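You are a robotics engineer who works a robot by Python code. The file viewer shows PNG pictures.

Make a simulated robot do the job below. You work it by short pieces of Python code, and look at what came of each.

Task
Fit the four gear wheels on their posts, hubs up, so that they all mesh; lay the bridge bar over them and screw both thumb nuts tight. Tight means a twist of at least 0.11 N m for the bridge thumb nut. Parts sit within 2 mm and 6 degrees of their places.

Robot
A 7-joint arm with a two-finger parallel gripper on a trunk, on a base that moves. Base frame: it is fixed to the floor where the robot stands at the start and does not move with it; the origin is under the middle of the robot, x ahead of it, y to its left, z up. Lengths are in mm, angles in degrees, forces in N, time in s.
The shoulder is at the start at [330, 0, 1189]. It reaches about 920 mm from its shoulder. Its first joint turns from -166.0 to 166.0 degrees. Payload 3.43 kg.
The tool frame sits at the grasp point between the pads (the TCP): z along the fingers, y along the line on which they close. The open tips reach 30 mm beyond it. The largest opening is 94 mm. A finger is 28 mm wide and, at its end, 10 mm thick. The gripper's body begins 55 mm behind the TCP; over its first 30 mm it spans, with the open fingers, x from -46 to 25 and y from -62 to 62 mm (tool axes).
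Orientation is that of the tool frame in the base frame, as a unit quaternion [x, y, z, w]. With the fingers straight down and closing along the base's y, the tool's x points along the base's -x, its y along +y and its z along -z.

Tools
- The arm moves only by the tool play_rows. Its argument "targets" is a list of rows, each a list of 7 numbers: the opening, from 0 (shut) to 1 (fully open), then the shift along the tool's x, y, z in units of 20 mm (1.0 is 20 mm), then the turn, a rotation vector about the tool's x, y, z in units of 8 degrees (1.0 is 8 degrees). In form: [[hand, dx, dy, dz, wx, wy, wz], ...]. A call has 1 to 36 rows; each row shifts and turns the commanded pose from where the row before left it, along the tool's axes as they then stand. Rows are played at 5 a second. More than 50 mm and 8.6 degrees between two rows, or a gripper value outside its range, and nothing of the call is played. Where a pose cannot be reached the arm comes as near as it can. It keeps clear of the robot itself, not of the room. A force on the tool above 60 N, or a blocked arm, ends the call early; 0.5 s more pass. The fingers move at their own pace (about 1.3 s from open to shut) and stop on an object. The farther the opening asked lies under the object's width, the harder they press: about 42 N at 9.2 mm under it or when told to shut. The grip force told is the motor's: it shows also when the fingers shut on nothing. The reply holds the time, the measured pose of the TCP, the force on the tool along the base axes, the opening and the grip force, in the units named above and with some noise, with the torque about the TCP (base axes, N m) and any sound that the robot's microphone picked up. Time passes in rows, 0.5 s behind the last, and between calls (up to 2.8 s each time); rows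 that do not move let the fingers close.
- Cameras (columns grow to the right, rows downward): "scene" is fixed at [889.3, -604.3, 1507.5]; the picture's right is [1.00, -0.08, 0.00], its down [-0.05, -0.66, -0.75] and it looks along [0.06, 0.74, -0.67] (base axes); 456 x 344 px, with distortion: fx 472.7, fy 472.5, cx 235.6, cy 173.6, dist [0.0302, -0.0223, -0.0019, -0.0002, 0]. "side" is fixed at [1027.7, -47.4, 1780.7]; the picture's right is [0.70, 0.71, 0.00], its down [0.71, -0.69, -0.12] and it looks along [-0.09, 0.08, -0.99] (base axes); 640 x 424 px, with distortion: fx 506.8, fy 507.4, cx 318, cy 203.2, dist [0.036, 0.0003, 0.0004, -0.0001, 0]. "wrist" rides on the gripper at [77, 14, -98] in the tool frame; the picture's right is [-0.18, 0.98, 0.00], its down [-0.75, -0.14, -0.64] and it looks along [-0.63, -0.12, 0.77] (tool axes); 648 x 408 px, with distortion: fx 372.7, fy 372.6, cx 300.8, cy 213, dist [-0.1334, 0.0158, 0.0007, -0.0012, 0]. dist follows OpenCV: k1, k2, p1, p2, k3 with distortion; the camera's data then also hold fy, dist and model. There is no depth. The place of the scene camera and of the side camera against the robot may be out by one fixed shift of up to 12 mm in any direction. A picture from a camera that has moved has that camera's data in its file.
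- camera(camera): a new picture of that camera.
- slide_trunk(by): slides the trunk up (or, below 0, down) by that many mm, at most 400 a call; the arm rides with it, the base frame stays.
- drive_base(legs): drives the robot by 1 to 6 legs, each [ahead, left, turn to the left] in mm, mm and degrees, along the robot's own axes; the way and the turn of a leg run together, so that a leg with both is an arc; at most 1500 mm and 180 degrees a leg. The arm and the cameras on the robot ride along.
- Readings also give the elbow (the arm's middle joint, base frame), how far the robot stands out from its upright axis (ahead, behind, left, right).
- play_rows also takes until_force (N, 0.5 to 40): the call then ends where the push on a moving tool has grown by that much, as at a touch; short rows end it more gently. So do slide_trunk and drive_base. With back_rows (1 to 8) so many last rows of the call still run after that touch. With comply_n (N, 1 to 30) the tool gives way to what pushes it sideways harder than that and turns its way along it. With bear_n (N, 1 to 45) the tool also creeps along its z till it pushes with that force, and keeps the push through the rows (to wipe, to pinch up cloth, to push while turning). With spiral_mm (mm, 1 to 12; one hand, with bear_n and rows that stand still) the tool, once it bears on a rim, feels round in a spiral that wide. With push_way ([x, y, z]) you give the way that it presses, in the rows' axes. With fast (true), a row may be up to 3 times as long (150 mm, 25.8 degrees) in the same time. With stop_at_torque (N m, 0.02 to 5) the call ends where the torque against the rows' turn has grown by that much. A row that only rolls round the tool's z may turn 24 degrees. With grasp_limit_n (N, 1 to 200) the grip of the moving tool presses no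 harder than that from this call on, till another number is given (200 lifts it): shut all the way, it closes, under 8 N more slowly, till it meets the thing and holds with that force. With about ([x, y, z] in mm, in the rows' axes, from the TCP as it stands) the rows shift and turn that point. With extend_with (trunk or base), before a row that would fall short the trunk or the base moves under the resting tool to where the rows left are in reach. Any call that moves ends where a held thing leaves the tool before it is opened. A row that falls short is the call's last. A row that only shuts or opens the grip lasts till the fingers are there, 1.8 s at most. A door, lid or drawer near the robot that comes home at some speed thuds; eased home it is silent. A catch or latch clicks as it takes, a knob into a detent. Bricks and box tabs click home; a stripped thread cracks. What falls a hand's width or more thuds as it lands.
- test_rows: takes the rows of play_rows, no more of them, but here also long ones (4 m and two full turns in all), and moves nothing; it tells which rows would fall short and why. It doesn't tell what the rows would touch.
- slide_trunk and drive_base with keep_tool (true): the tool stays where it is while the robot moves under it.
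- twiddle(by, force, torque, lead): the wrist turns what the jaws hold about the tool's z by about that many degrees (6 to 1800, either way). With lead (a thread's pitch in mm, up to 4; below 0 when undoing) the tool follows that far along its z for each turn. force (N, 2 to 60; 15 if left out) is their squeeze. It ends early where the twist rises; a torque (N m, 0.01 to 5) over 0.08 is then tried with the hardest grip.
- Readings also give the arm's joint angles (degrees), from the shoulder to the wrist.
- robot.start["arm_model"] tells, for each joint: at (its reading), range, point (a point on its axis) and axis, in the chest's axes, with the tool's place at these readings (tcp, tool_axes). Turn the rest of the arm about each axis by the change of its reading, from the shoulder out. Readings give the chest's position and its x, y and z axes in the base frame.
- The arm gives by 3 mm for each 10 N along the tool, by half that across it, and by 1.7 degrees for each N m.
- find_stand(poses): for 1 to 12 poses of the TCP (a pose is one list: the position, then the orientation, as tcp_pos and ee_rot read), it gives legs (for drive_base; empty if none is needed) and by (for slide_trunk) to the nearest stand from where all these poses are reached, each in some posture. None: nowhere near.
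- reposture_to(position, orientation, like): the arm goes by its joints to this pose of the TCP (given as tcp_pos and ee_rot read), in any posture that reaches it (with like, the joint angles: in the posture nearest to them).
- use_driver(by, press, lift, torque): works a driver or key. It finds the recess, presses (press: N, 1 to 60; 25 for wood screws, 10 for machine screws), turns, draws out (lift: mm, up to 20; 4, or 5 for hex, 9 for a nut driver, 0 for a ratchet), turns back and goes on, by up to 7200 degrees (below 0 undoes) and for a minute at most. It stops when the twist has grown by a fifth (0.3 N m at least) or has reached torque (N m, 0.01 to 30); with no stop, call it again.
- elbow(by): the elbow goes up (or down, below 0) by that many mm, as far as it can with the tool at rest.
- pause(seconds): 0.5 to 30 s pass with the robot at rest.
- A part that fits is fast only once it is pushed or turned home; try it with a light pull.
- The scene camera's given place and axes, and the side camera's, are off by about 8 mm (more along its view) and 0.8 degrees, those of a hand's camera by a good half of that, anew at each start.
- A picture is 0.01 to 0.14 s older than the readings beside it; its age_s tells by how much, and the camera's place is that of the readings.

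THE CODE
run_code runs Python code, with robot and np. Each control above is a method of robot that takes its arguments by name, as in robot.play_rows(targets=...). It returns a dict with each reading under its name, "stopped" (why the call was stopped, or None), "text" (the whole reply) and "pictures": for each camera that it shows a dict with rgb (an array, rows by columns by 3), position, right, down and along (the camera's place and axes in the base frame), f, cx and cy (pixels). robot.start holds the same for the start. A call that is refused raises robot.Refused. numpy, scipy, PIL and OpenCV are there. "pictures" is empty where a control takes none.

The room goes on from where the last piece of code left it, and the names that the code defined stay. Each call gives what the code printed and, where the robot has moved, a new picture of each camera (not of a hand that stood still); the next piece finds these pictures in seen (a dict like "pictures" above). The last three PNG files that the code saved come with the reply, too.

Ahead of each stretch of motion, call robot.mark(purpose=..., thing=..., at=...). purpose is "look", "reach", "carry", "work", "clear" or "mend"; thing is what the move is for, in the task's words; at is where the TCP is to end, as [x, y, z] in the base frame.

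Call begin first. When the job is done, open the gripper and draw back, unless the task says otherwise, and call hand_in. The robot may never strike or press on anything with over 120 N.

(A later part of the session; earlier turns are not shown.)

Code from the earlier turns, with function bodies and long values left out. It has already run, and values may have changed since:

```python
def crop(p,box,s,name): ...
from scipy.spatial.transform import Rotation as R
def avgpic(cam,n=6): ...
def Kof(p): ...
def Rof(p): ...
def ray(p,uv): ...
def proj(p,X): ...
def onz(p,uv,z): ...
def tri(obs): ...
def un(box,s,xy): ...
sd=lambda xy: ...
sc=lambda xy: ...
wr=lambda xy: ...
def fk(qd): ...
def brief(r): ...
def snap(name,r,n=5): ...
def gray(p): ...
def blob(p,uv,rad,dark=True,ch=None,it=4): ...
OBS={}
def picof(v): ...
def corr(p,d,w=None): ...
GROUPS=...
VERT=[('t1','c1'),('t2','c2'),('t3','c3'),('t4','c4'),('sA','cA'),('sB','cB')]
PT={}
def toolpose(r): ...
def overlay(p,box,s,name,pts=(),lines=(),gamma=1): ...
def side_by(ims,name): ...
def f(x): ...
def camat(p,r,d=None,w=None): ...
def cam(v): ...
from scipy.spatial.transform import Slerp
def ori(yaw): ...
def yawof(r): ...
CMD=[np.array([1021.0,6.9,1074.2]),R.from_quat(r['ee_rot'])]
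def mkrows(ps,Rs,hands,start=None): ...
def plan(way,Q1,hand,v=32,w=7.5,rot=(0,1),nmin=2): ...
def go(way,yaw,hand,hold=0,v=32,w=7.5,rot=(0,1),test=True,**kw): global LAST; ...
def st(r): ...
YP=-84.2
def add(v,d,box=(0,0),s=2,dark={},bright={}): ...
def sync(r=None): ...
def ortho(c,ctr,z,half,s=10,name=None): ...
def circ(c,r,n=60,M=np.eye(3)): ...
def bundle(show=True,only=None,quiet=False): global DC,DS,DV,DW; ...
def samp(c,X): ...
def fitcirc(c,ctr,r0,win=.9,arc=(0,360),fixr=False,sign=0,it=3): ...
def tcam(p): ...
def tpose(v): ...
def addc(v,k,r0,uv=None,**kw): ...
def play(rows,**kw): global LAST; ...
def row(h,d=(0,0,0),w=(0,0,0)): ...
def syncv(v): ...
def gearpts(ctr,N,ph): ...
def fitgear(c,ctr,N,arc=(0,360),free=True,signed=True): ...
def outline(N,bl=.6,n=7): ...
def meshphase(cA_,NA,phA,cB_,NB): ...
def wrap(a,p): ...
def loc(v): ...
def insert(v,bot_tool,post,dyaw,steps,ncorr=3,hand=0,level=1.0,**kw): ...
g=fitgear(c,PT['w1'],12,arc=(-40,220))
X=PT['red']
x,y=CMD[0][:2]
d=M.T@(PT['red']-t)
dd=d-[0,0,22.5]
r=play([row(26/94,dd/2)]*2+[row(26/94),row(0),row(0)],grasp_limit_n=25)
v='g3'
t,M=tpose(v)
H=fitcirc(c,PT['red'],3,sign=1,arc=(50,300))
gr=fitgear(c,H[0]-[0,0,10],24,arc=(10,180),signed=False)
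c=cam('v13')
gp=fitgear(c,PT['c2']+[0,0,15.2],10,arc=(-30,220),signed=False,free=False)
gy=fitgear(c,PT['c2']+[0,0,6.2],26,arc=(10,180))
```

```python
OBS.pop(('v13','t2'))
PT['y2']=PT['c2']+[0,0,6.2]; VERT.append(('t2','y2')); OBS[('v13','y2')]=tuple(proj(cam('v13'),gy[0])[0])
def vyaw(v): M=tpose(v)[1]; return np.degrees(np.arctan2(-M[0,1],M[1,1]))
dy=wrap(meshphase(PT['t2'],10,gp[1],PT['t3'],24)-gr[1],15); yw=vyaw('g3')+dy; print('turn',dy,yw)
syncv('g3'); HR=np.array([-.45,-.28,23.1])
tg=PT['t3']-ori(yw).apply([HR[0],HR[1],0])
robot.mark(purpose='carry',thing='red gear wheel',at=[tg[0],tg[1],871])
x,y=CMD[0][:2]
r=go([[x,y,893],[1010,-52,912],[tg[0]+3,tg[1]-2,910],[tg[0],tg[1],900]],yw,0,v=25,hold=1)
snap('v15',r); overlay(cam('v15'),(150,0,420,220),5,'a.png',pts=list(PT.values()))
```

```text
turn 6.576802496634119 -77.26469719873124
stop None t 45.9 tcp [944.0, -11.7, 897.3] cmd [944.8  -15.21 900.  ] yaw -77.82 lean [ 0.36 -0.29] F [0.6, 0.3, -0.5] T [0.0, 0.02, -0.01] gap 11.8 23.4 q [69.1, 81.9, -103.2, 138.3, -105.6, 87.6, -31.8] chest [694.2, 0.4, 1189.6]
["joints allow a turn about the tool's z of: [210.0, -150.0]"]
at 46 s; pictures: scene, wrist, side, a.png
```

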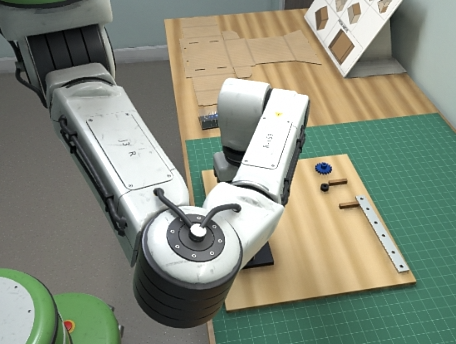

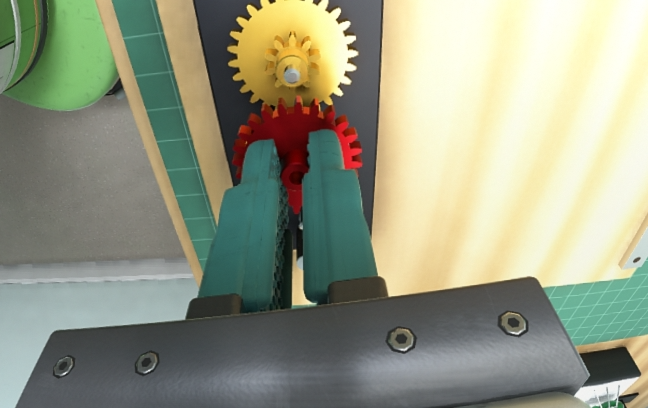

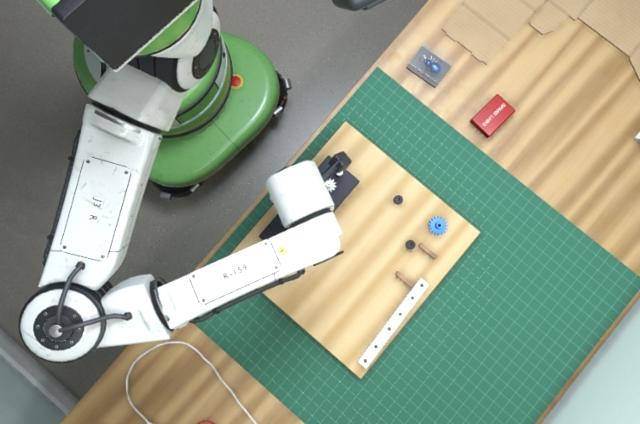

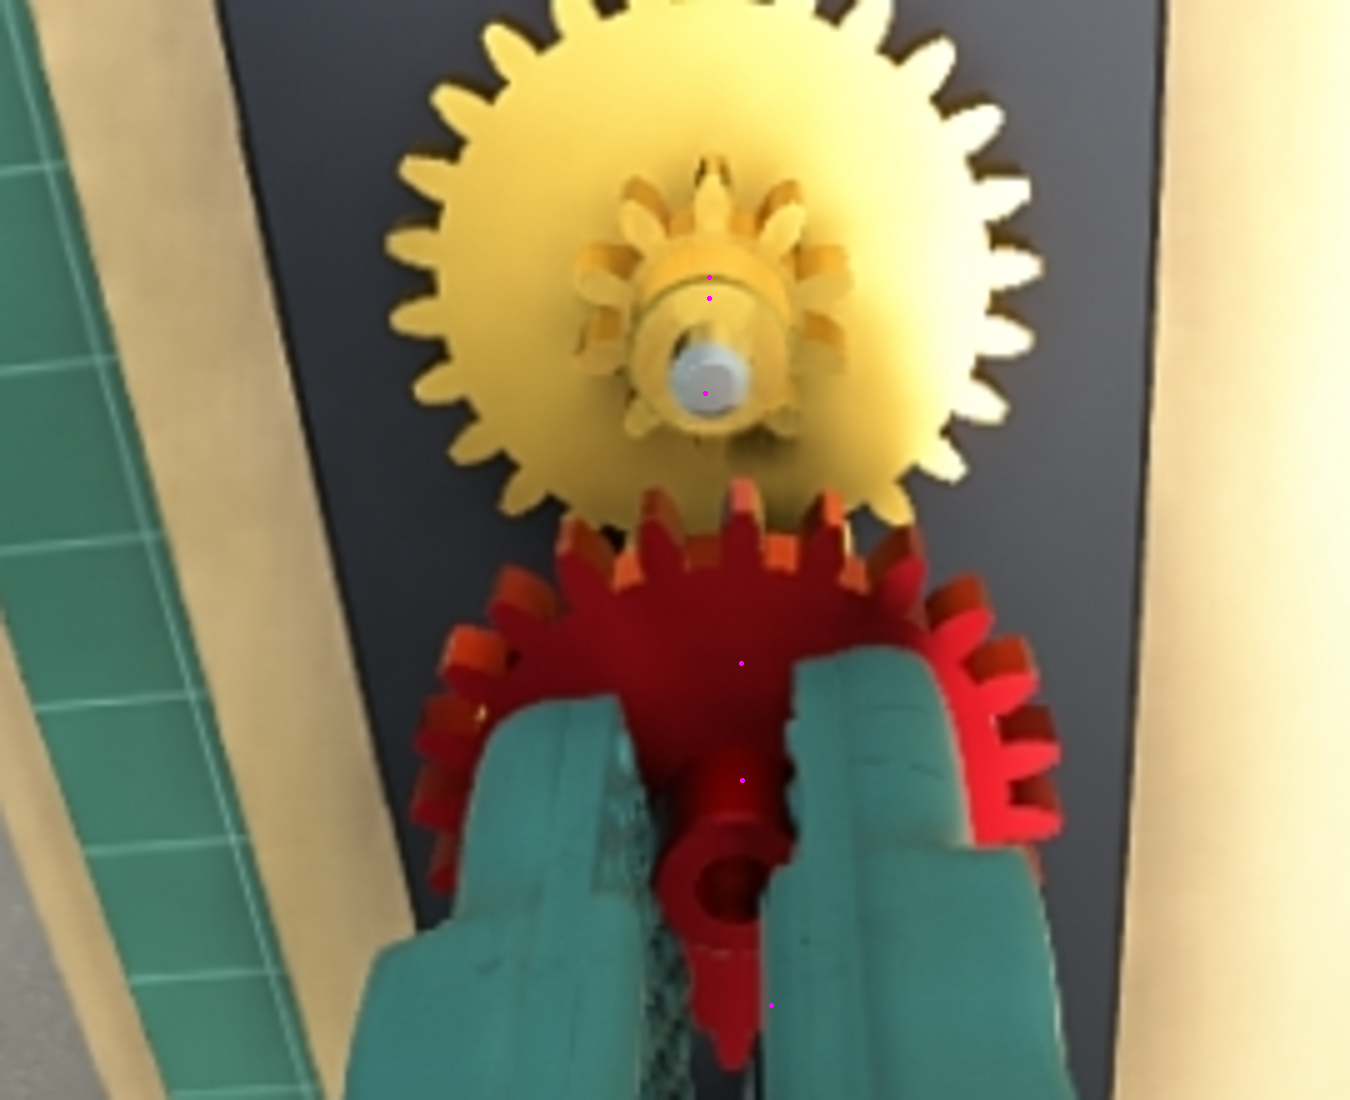

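```python
def meas_red(v):
    global gp,gr,gy
    for i in range(2):
        c=cam(v); addc(v,'t2',3,sign=0,win=1.5 if i==0 else .6); addc(v,'h6',3.3,sign=1,win=2 if i==0 else .9)
        loc(v) if i==0 else None; c=cam(v)
        gy=fitgear(c,PT['y2'],26,arc=(-35,40)); g2=fitgear(c,PT['y2'],26,arc=(165,250)); 
        g=fitgear(c,PT['y2'],26,arc=(-35,250)); OBS[(v,'y2')]=tuple(proj(c,g[0])[0]); loc(v)
    c=cam(v); t,M=tpose(v)
    gy=fitgear(c,PT['y2'],26,arc=(-35,250)); gp=fitgear(c,PT['y2']+[0,0,9],10,arc=(-20,230),signed=False); gr=fitgear(c,t+M@(HR+[0,0,10]),24,arc=(10,190),signed=False); H=fitcirc(c,t+M@HR,3,sign=1,arc=(50,300))
    print('gy',gy,'\ngp',gp,'\ngr',gr,M.T@(gr[0]-t),M.T@(H[0]-t),'\npost',PT['t3'],'tool',t,np.degrees(M[:2,2]))
    dy=wrap(meshphase(PT['t2'],10,gp[1],PT['t3'],24)-gr[1],15); print('turn',dy); return dy
dy=meas_red('v15')
overlay(cam('v15'),(210,0,390,220),5,'a.png',pts=[PT['t2']],lines=[gearpts(gp[0],10,gp[1]),gearpts(gr[0],24,gr[1]),gearpts(gy[0],26,gy[1])])
```

```text
v15 t2 [0.14 0.25 0.  ] r 3.07 e 0.274
v15 h6 [-0.44  1.05  0.  ] r 3.2 e 0.089
loc v15 [-0.2  -0.16  0.24 -0.02 -0.03 -0.06] {'t2': [0.0, -0.0], 'h6': [-0.0, 0.1]}
loc v15 [-0.24 -0.34  0.16 -0.09 -0.01 -0.02] {'t2': [0.2, -0.5], 'h6': [0.0, 0.1], 'y2': [-0.3, 0.7]}
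v15 t2 [0.04 0.52 0.  ] r 2.98 e 0.055
v15 h6 [-0.11  0.1   0.  ] r 3.2 e 0.099
loc v15 [-0.28 -0.69  0.55  0.02  0.01  0.02] {'t2': [0.1, 0.2], 'h6': [0.0, -0.0], 'y2': [-0.1, -0.2]}
gy (array([941.15,  18.01, 829.74]), np.float64(6.218414677340446), np.float64(163.7972741658317)) 
gp (array([941.1 ,  18.04, 838.74]), np.float64(18.844908430620862), np.float64(35.2979216402846)) 
gr (array([943.83, -12.96, 864.75]), np.float64(0.4102236067872195), np.float64(31.00583049967124)) [-0.38 -0.18 33.1 ] [-0.58 -0.25 23.1 ] 
post [944.62 -15.71 852.93] tool [943.72 -12.39 897.85] [ 0.34 -0.27]
turn 0.15667934526109661
at 46 s; pictures: a.png
```

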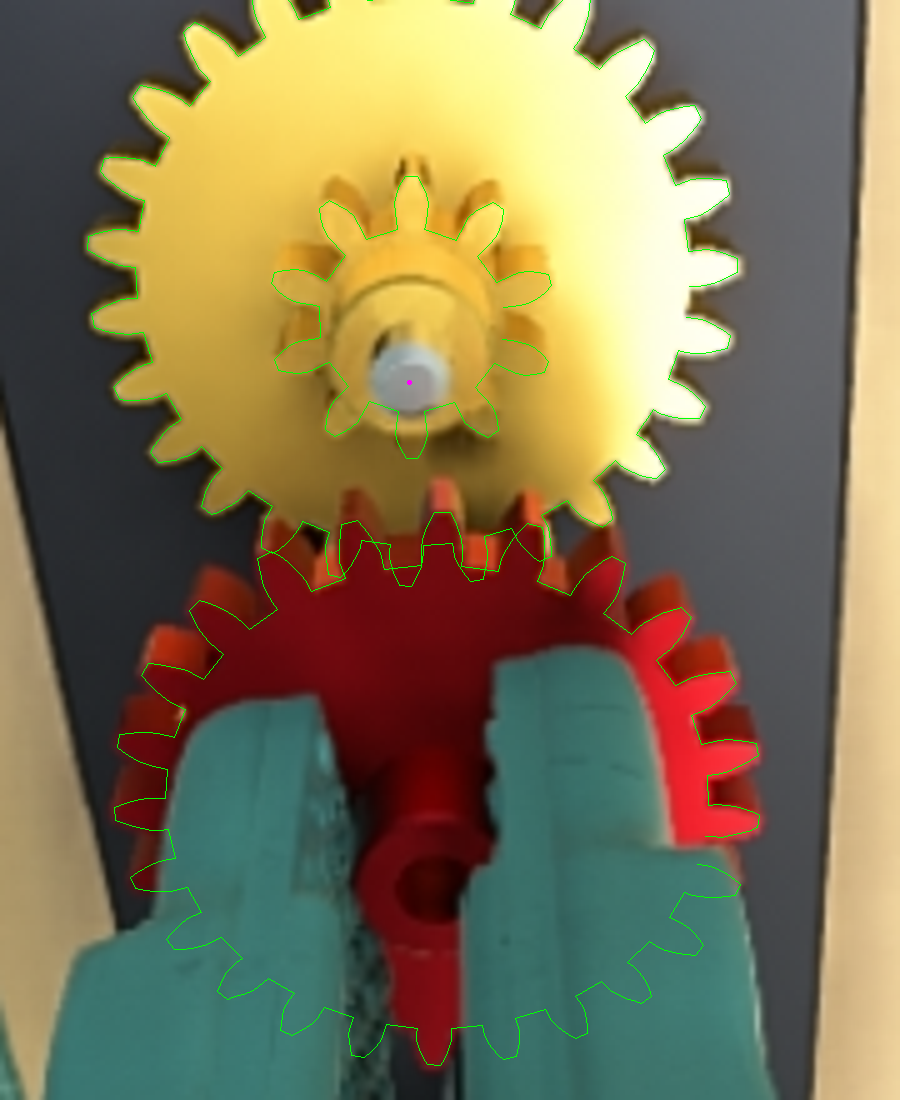

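```python
r=insert('v15',[-.4,-.2,39.1],PT['t3'],dy,[.7,.7,.7],level=.5)
snap('v16',r); dy=meas_red('v16')
```

```text
shift [ 0.89 -2.79]
stop None t 46.7 tcp [944.8, -15.7, 895.9] cmd [944.61 -15.19 895.75] yaw -77.34 lean [0.3 0.2] F [-0.3, -0.3, -1.0] T [0.03, 0.03, 0.03] gap 11.8 22.3 q [70.3, 81.9, -103.6, 138.0, -105.8, 86.7, -33.8] chest [694.2, 0.4, 1189.6]
["joints allow a turn about the tool's z of: [210.0, -140.0]"]
v16 t2 [0.11 0.12 0.  ] r 2.89 e 0.141
v16 h6 [ 0.97 -0.32  0.  ] r 3.23 e 0.086
loc v16 [-0.09 -0.22 -0.3   0.01  0.03 -0.  ] {'t2': [0.0, 0.0], 'h6': [-0.0, -0.0]}
loc v16 [-0.08 -0.18 -0.27  0.03  0.03 -0.01] {'t2': [-0.0, 0.1], 'h6': [-0.0, -0.0], 'y2': [0.1, -0.1]}
v16 t2 [-0.1   0.19  0.  ] r 2.97 e 0.079
v16 h6 [ 0.06 -0.03  0.  ] r 3.23 e 0.069
loc v16 [ 0.   -0.25 -0.15  0.05  0.05 -0.01] {'t2': [0.1, 0.3], 'h6': [-0.0, -0.0], 'y2': [-0.1, -0.3]}
gy (array([941.16,  17.97, 829.74]), np.float64(6.212231750940413), np.float64(136.46885255161976)) 
gp (array([941.13,  17.98, 838.74]), np.float64(18.592689493401025), np.float64(40.798585166935595)) 
gr (array([944.86, -16.3 , 862.65]), np.float64(0.8132929840437835), np.float64(28.542526738749622)) [-0.46 -0.19 33.1 ] [-0.58 -0.27 23.1 ] 
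post [944.62 -15.71 852.93] tool [944.8  -15.95 895.75] [0.25 0.24]
turn -0.14129880815387708
at 47 s; pictures: scene, wrist, side
```

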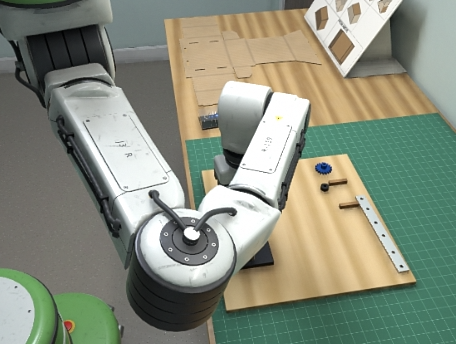

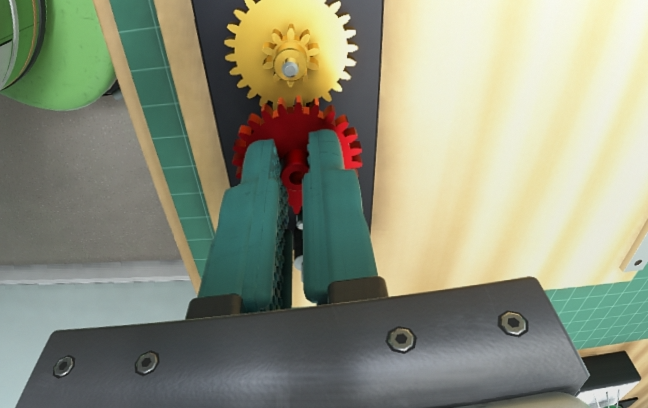

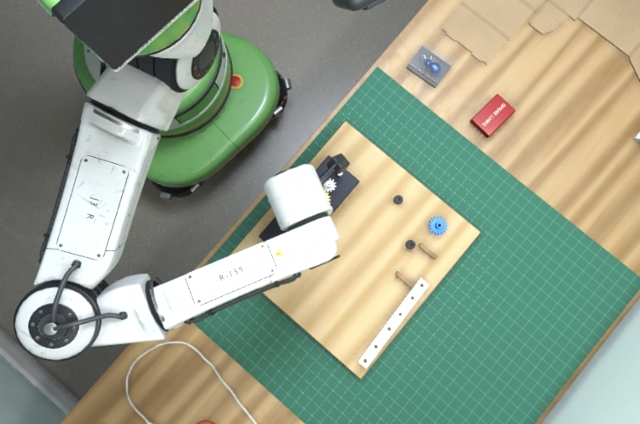

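```python
r=insert('v16',[-.45,-.2,39.1],PT['t3']+[0,-.2,0],0,[1,1,1.5,1.5,2,3,3,2,1.5,1.5,1.5,1.5,1.5,1.2,1,1,1],ncorr=2,level=0,until_force=7)
snap('v17',r); overlay(cam('v17'),(150,0,420,240),5,'a.png',gamma=.8)
```

```text
shift [-0.26  0.36]
stop None t 50.4 tcp [945.9, -15.7, 869.4] cmd [944.55 -15.59 869.05] yaw -77.25 lean [0.3 0.2] F [-1.2, -1.0, 2.7] T [0.0, 0.01, 0.0] gap 11.8 23.1 q [70.6, 79.7, -107.3, 136.6, -109.9, 85.7, -34.6] chest [694.1, 0.4, 1189.6]
["joints allow a turn about the tool's z of: [220.0, -150.0]"]
at 50 s; pictures: scene, wrist, side, a.png
```

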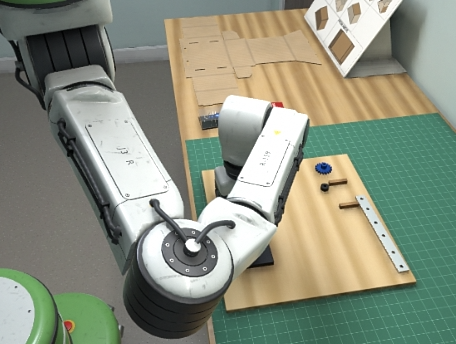

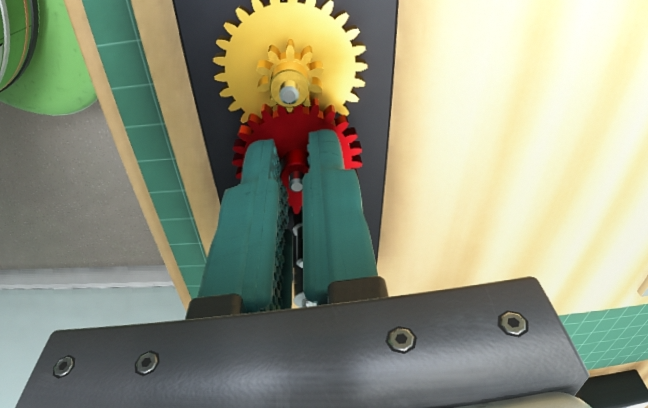

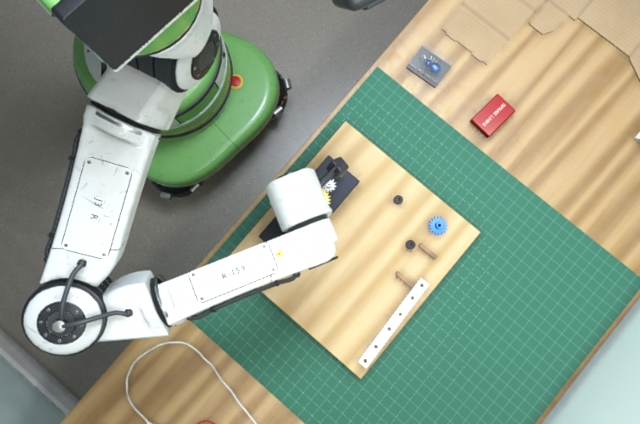

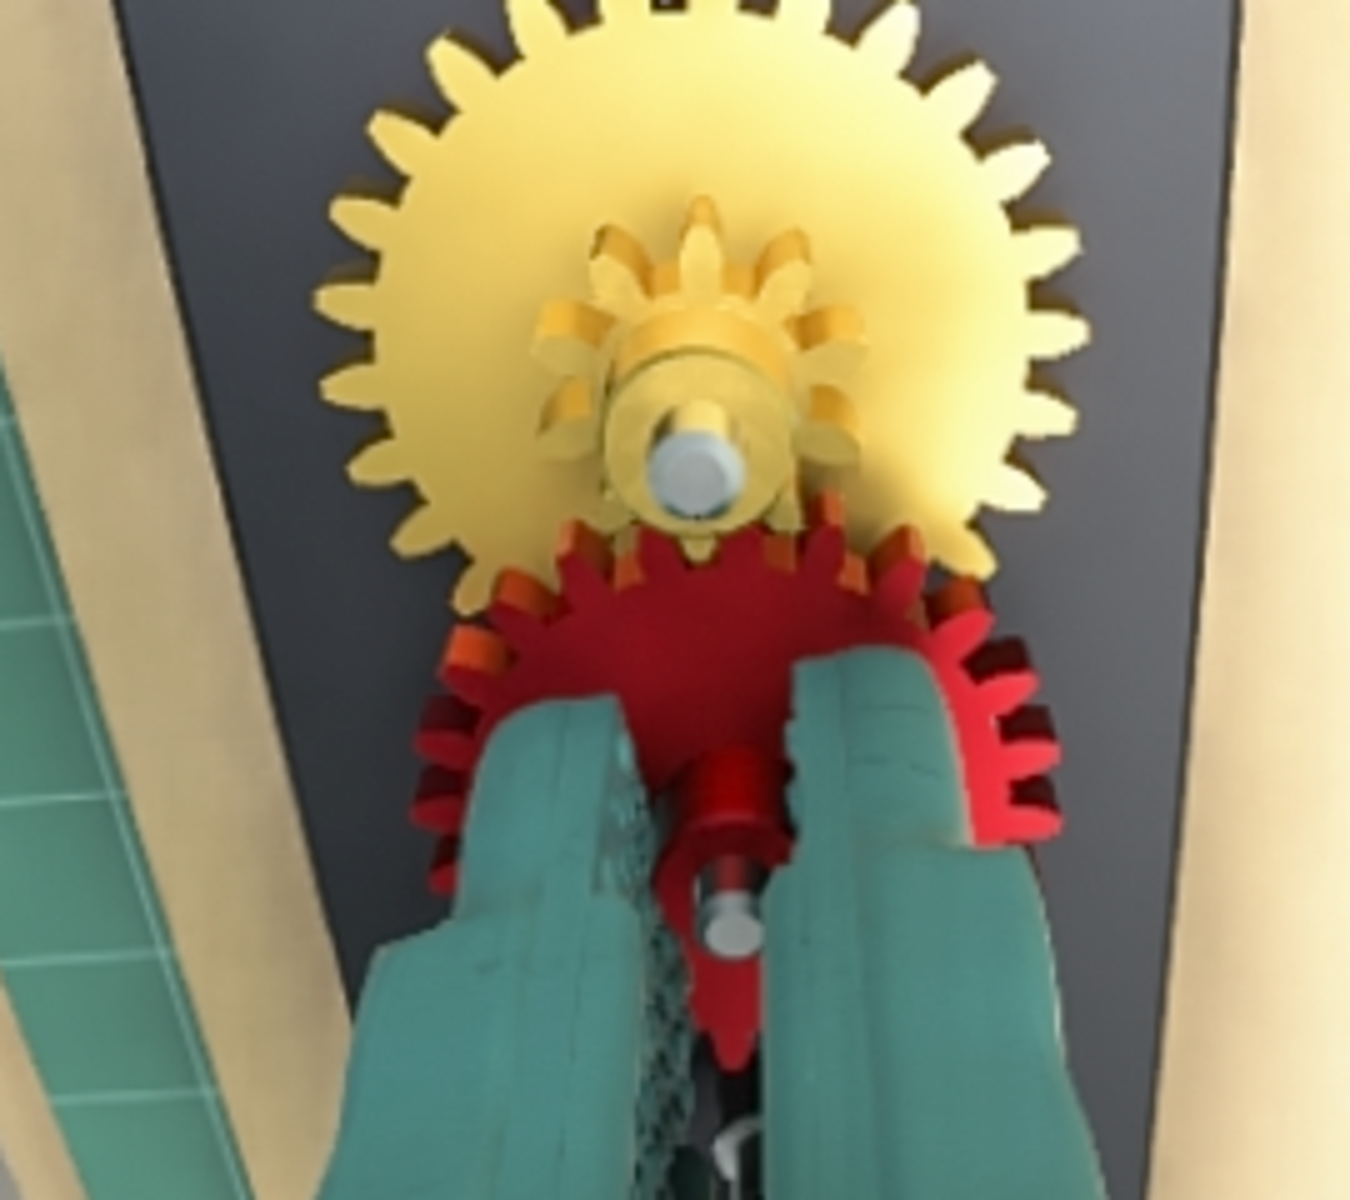

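```python
robot.mark(purpose='clear',thing='red gear wheel',at=[944.6,-15.6,871])
r=play([row(26/94,(0,0,-1.5)),row(26/94)])
snap('v18',r); v='v18'; c=cam(v)
g=fitgear(c,PT['y2'],26,arc=(-35,230)); OBS[(v,'y2')]=tuple(proj(c,g[0])[0]); loc(v); addc(v,'t2',3,win=.7); addc(v,'t4',3,sign=-1,win=1.3); loc(v)
overlay(cam(v),(190,0,400,320),4,'a.png',pts=list(PT.values()),gamma=.8)
X=PT['blue']; print(X)
robot.mark(purpose='reach',thing='blue gear wheel',at=[X[0],X[1],848])
x,y=CMD[0][:2]
r=go([[x,y,890],[x,y,920],[X[0],X[1],915],[X[0],X[1],875],[X[0],X[1],852]],YP,26/94,v=28)
snap('v19',r); t,M=toolpose(r)
overlay(cam('v19'),(190,60,410,230),5,'b.png',pts=[PT['blue']],lines=[[t+M@[0,0,10],t+M@[0,0,40]]],gamma=.7)
```

```text
stop None t 51.4 tcp [946.1, -15.8, 869.2] cmd [944.54 -15.6  870.55] yaw -77.25 lean [0.3 0.2] F [0.8, -0.2, 0.9] T [0.0, 0.01, 0.03] gap 25.9 0.0 q [70.6, 79.7, -107.3, 136.5, -109.9, 85.6, -34.7] chest [694.2, 0.4, 1189.5]
["joints allow a turn about the tool's z of: [220.0, -150.0]"]
loc v18 [-1.22 -0.48  0.16 -0.    0.01  0.01] {'y2': [-0.0, 0.0]}
v18 t2 [-0.07  0.39  0.  ] r 2.93 e 0.085
v18 t4 [-0.14  0.64  0.  ] r 3.06 e 0.064
loc v18 [-1.15 -0.47  0.83  0.06  0.03  0.03] {'y2': [-0.2, -0.5], 't2': [0.1, 0.4], 't4': [0.1, -0.0]}
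[1137.58  153.95  826.07]
stop None t 55.0 tcp [1136.9, 153.9, 851.2] cmd [1137.58  153.95  852.  ] yaw -84.25 lean [-0.38 -0.42] F [-0.6, 0.0, -0.9] T [0.02, -0.02, 0.01] gap 25.9 0.1 q [30.7, 76.3, -96.5, 93.8, -104.1, 85.1, -31.3] chest [694.3, 0.5, 1189.5]
["joints allow a turn about the tool's z of: [220.0, -140.0]"]
at 55 s; pictures: scene, wrist, side, a.png, b.png
```

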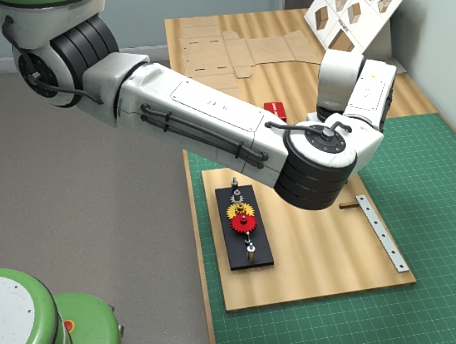

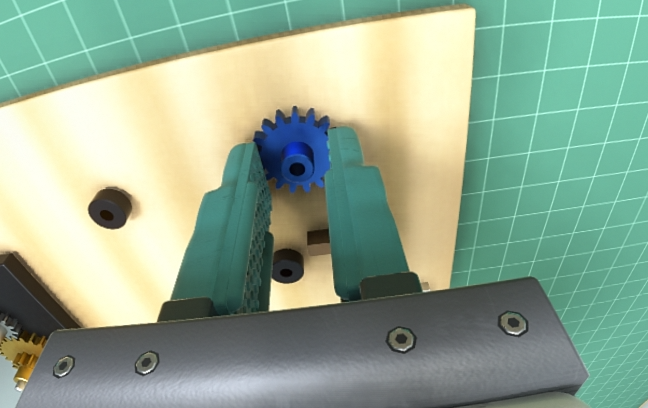

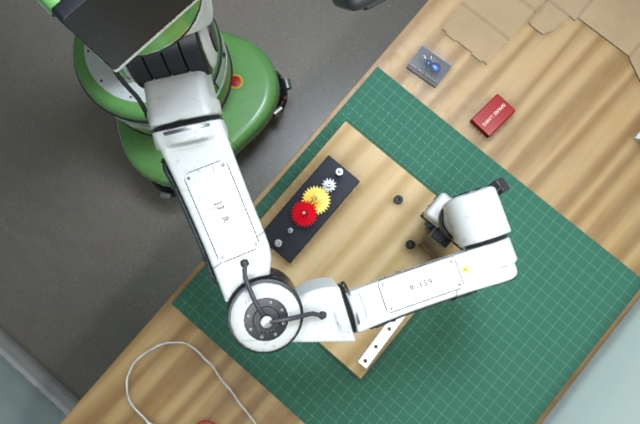

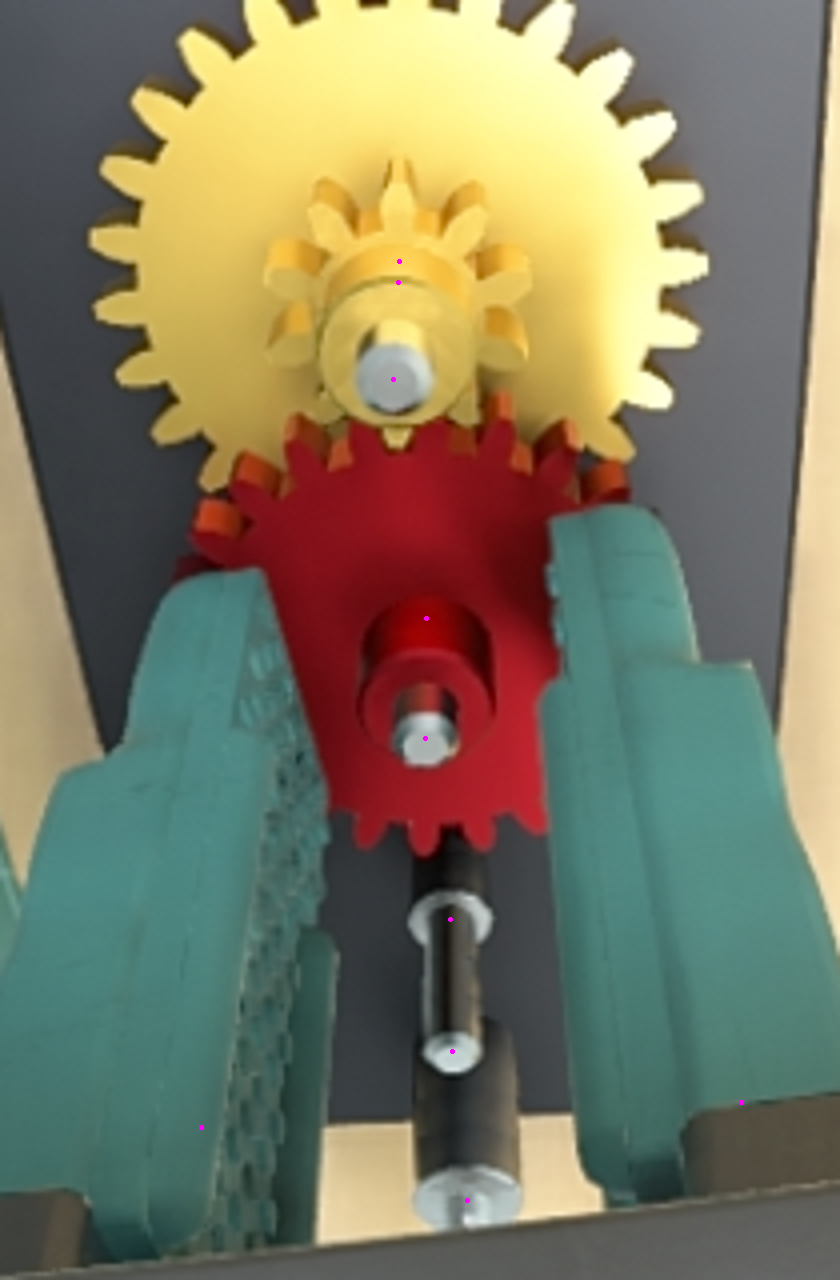

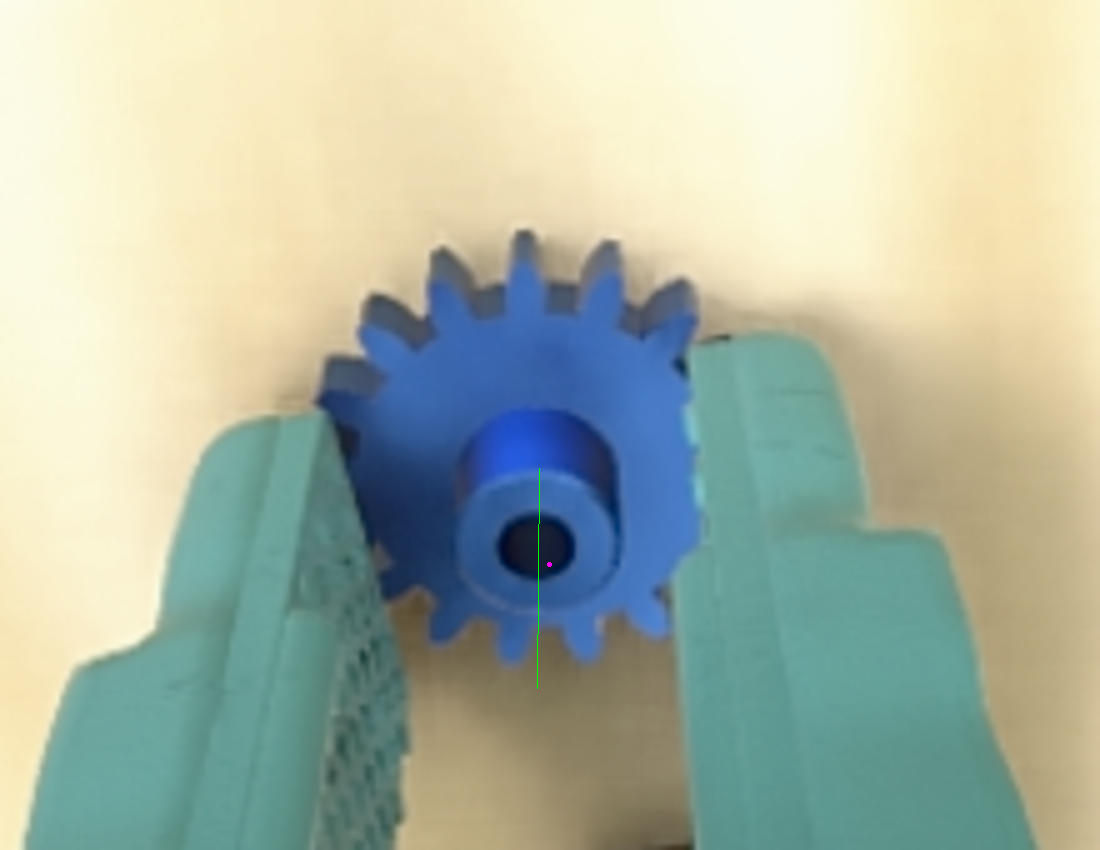

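```python
v='v19'
addc(v,'blue',3,(297,169),sign=1); addc(v,'n1',3.2,(106.5,215),sign=0,win=.7); addc(v,'n2',3.2,(286,272),sign=1); add(v,{'b2':(475.5,9.5)},s=1)
GROUPS.append(['red','blue'])
for k in [k for k in OBS if k[0] in('v10','v11','g2','g3','v7')]: OBS.pop(k)
loc(v); bundle(only=['b1','t1','t2','t3','t4','red','blue','c3','c4','cA','cB','h1','h6','n1','n2','y2'],quiet=True)
t,M=tpose(v); syncv(v); d=M.T@(PT['blue']-t); print(d)
overlay(cam(v),(60,0,500,300),3,'a.png',pts=list(PT.values()),gamma=.7)
tg=PT['blue']+[0,0,22.7]
assert np.linalg.norm(tg-t)<6
sl=Slerp([0,1],R.concatenate([CMD[1],ori(YP)]))
r=play(mkrows([(t+tg)/2,tg],[sl([.35])[0],sl([.7])[0]],[26/94]*2)+[row(26/94),row(0),row(0)],grasp_limit_n=25)
snap('g4',r)
v='g4'; addc(v,'n1',3.2,sign=0,win=1.5); loc(v)
c=cam(v); t,M=tpose(v); H=fitcirc(c,PT['blue'],3,sign=1,arc=(50,300)); gb=fitgear(c,H[0]-[0,0,10],17,arc=(35,165),signed=False)
print(H,gb,M.T@(H[0]-t),M.T@(gb[0]-t)); HB=M.T@(H[0]-t)
overlay(c,(220,70,380,210),7,'b.png',lines=[gearpts(gb[0],17,gb[1]),gearpts(gb[0]-[0,0,6],17,gb[1])],gamma=.7)
c=cam('v18'); gr=fitgear(c,PT['c3']+[0,0,6.1],24,arc=(245,305),free=False); gr2=fitgear(c,PT['c3']+[0,0,6.1],24,arc=(40,160),signed=False,free=False); print(gr,gr2)
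```

```text
v19 blue [-0.87  1.73  0.  ] r 3.0 e 0.029
v19 n1 [-0.91  1.51  0.  ] r 3.14 e 0.032
v19 n2 [-1.42  1.62  0.  ] r 3.11 e 0.048
b2 [475.5   9.5] shift [0. 0.] pred err [-3.07 -2.86]
loc v19 [ 1.03 -1.09  0.55  0.04 -0.09  0.16] {'blue': [-0.4, 0.7], 'n1': [0.1, -0.2], 'n2': [0.5, -0.1], 'b2': [0.0, -0.2]}
v18 rms 0.1 [] [-1.04 -0.23  0.86  0.02  0.02  0.01]
v19 rms 0.06 [] [ 1.15 -0.63  0.3  -0.03 -0.    0.06]
DW [ 1.13 -2.56  3.68  0.52 -0.1   0.04] [0.3  0.31 0.6  0.05 0.07 0.08] [ 76.59  15.35 -93.34]
b1 [866.28 171.03 808.89] [0.64 0.7  0.68]
blue [1137.72  154.29  825.24] [0.51 0.52 0.66]
c3 [944.65 -15.78 831.49] [0.3  0.35 0.62]
c4 [948.78 -56.7  831.48] [0.3  0.36 0.62]
cA [934.24  85.66 847.81] [0.35 0.37 0.64]
cB [952.18 -89.21 847.81] [0.33 0.38 0.64]
h1 [1196.     51.33  814.98] [0.5  0.53 0.67]
h6 [1221.05 -123.08  815.  ] [0.52 0.61 0.67]
n1 [1049.21  134.25  820.41] [0.45 0.45 0.66]
n2 [1126.32   89.92  820.38] [0.43 0.45 0.66]
red [1108.49 -105.15  825.21] [0.38 0.47 0.65]
t1 [937.3   56.16 852.79] [0.32 0.36 0.61]
t2 [941.14  18.22 852.8 ] [0.3  0.34 0.61]
t3 [944.67 -15.79 852.79] [0.29 0.35 0.61]
t4 [948.8  -56.7  852.79] [0.3  0.36 0.61]
y2 [941.17  18.21 829.98] [0.3  0.35 0.67]
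[ 1.24 -0.03 26.25]
stop None t 57.1 tcp [1136.0, 154.3, 848.4] cmd [1137.72  154.29  847.94] yaw -84.32 lean [ 0.25 -0.07] F [0.4, 0.4, 1.0] T [-0.01, -0.02, 0.0] gap 12.1 24.7 q [30.9, 76.0, -96.7, 94.0, -104.6, 84.4, -31.2] chest [694.2, 0.5, 1189.5]
['mean force: [-0.27, 0.13, 0.88]', "joints allow a turn about the tool's z of: [220.0, -140.0]"]
g4 n1 [-1.69 -0.31  0.  ] r 3.19 e 0.04
loc g4 [ 1.15 -0.19 -0.59  0.   -0.02  0.01] {'n1': [0.1, -0.0]}
(array([1136.94,  154.6 ,  825.24]), np.float64(3.02), np.float64(0.036)) (array([1136.83,  155.01,  815.24]), np.float64(3.6712152086692846), np.float64(26.161387898189695)) [ 0.55 -0.26 22.57] [ 0.98 -0.38 32.57]
(array([944.65, -15.78, 837.59]), np.float64(0.8930765787760417), np.float64(31.606548910576617)) (array([944.65, -15.78, 837.59]), np.float64(0.69903564453125), np.float64(22.789719608778427))
at 57 s; pictures: scene, wrist, side, a.png, b.png
```

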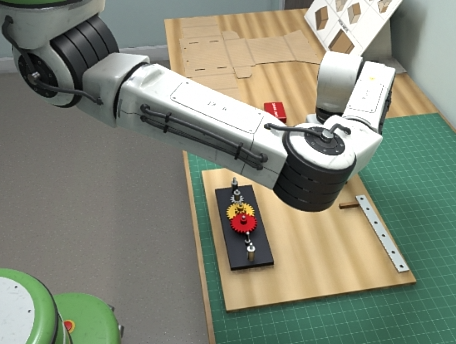

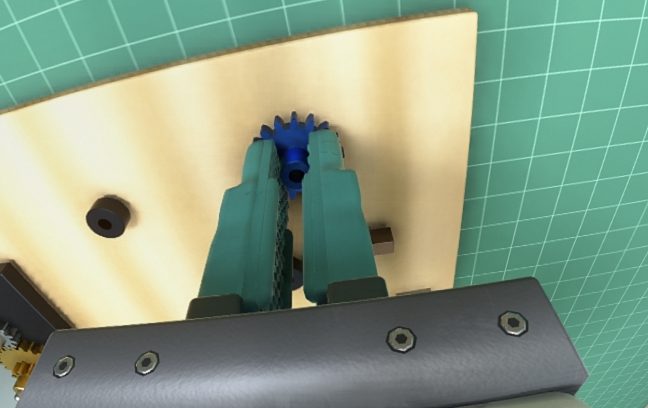

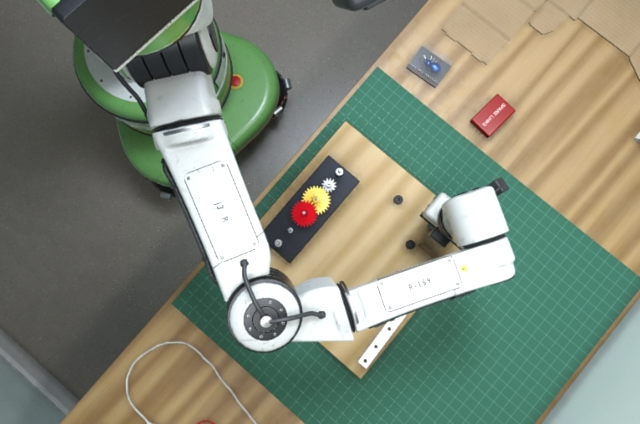

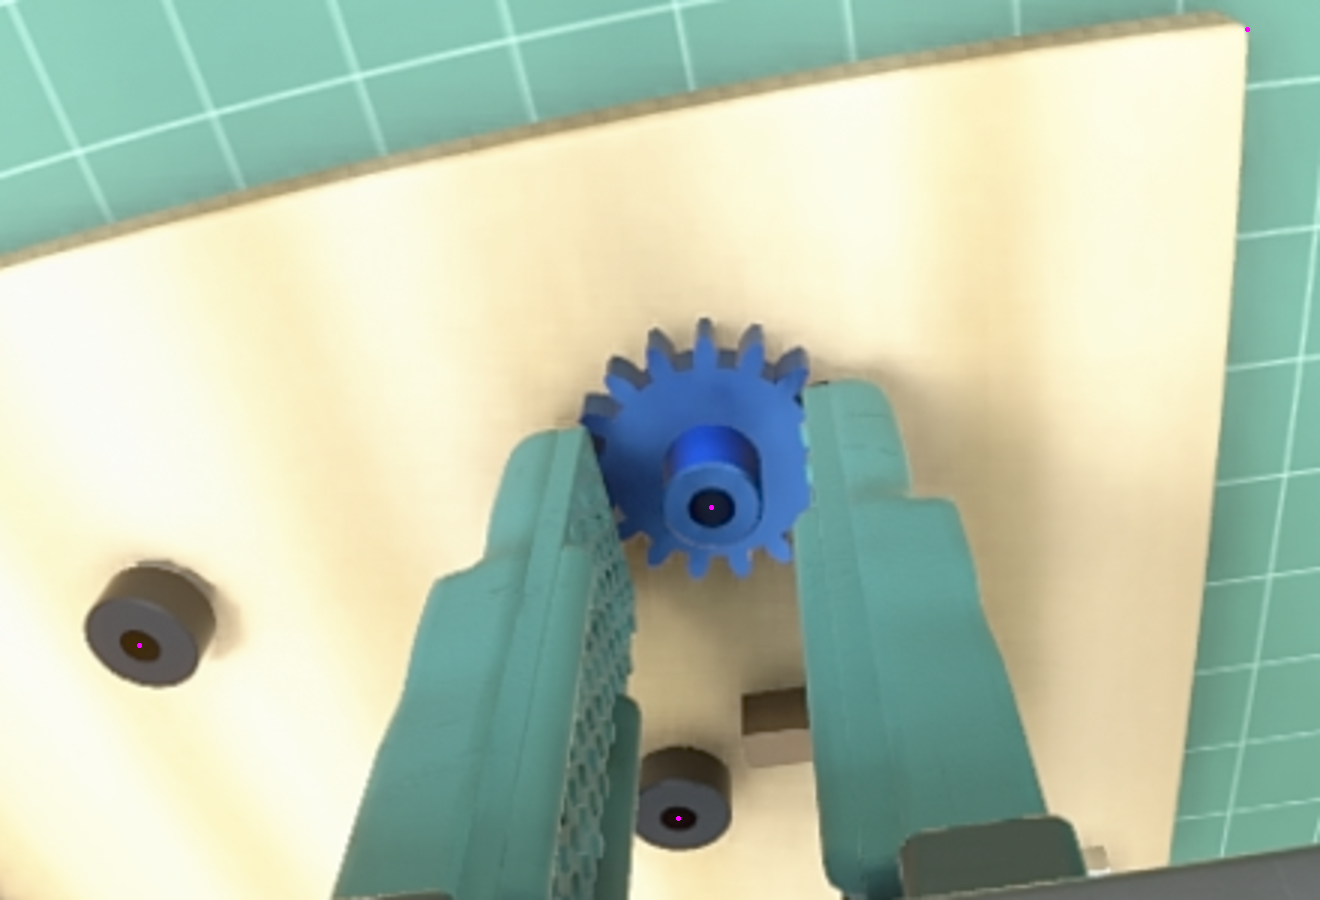

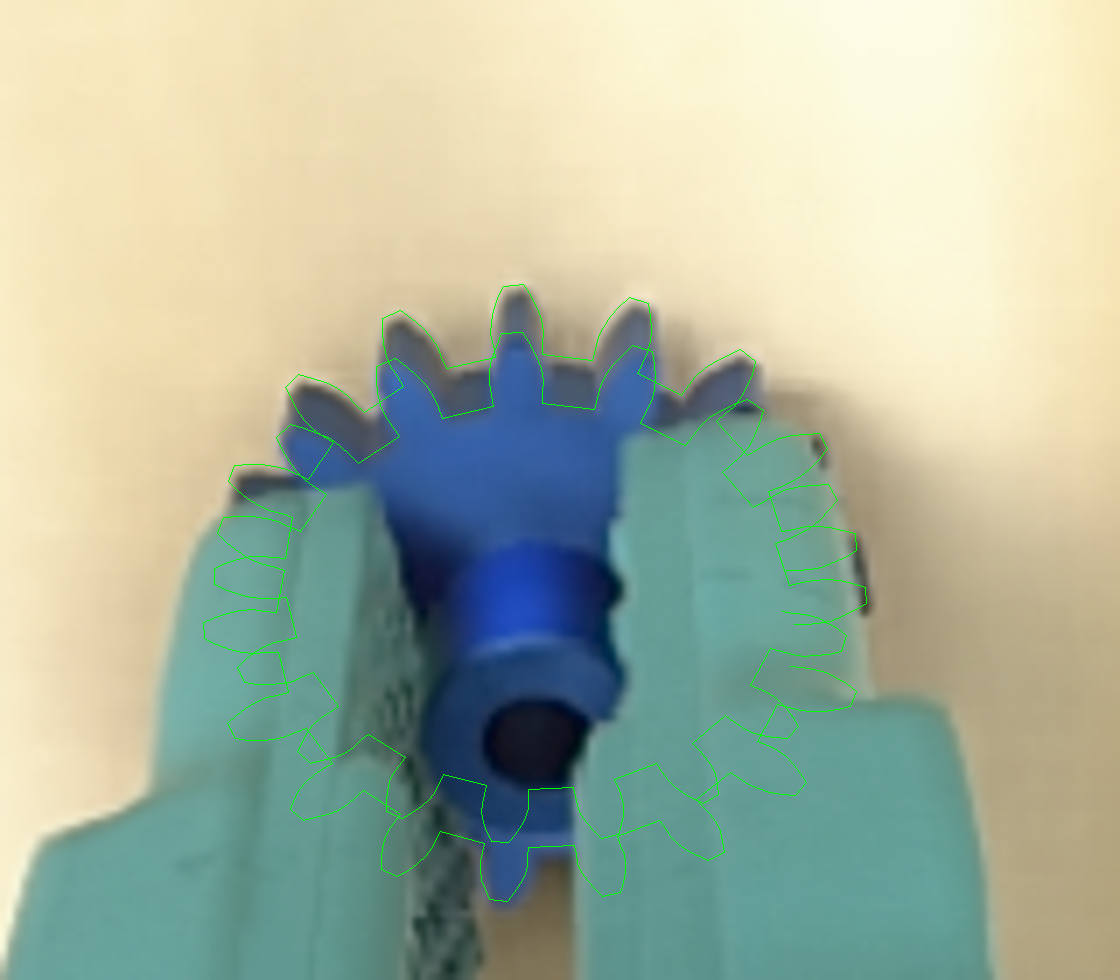

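```python
c=cam('g4'); gb=fitgear(c,H[0]-[0,0,10],17,arc=(35,165),signed=False,free=False)
dy=wrap(meshphase(PT['t3'],24,.8,PT['t4'],17)-gb[1],360/17); yw=vyaw('g4')+dy; print('turn',dy,yw)
syncv('g4')
tg=PT['t4']-ori(yw).apply([HB[0],HB[1],0])
robot.mark(purpose='carry',thing='blue gear wheel',at=[tg[0],tg[1],870])
x,y=CMD[0][:2]
r=go([[x,y,897],[1020,20,918],[tg[0]+2,tg[1]+2,914],[tg[0],tg[1],900]],yw,0,v=28,hold=1)
snap('v20',r); overlay(cam('v20'),(150,0,420,220),5,'a.png',pts=list(PT.values()),gamma=.8)
```

```text
turn 3.4460784887125175 -80.86755747501306
stop None t 60.4 tcp [950.5, -55.1, 899.5] cmd [949.14 -57.2  900.  ] yaw -80.59 lean [-0.34  0.13] F [0.5, 0.7, -0.6] T [-0.04, -0.01, -0.02] gap 12.1 24.2 q [77.7, 83.1, -102.8, 135.7, -103.7, 86.3, -40.2] chest [694.2, 0.4, 1189.0]
["joints allow a turn about the tool's z of: [220.0, -140.0]"]
at 60 s; pictures: scene, wrist, side, a.png
```

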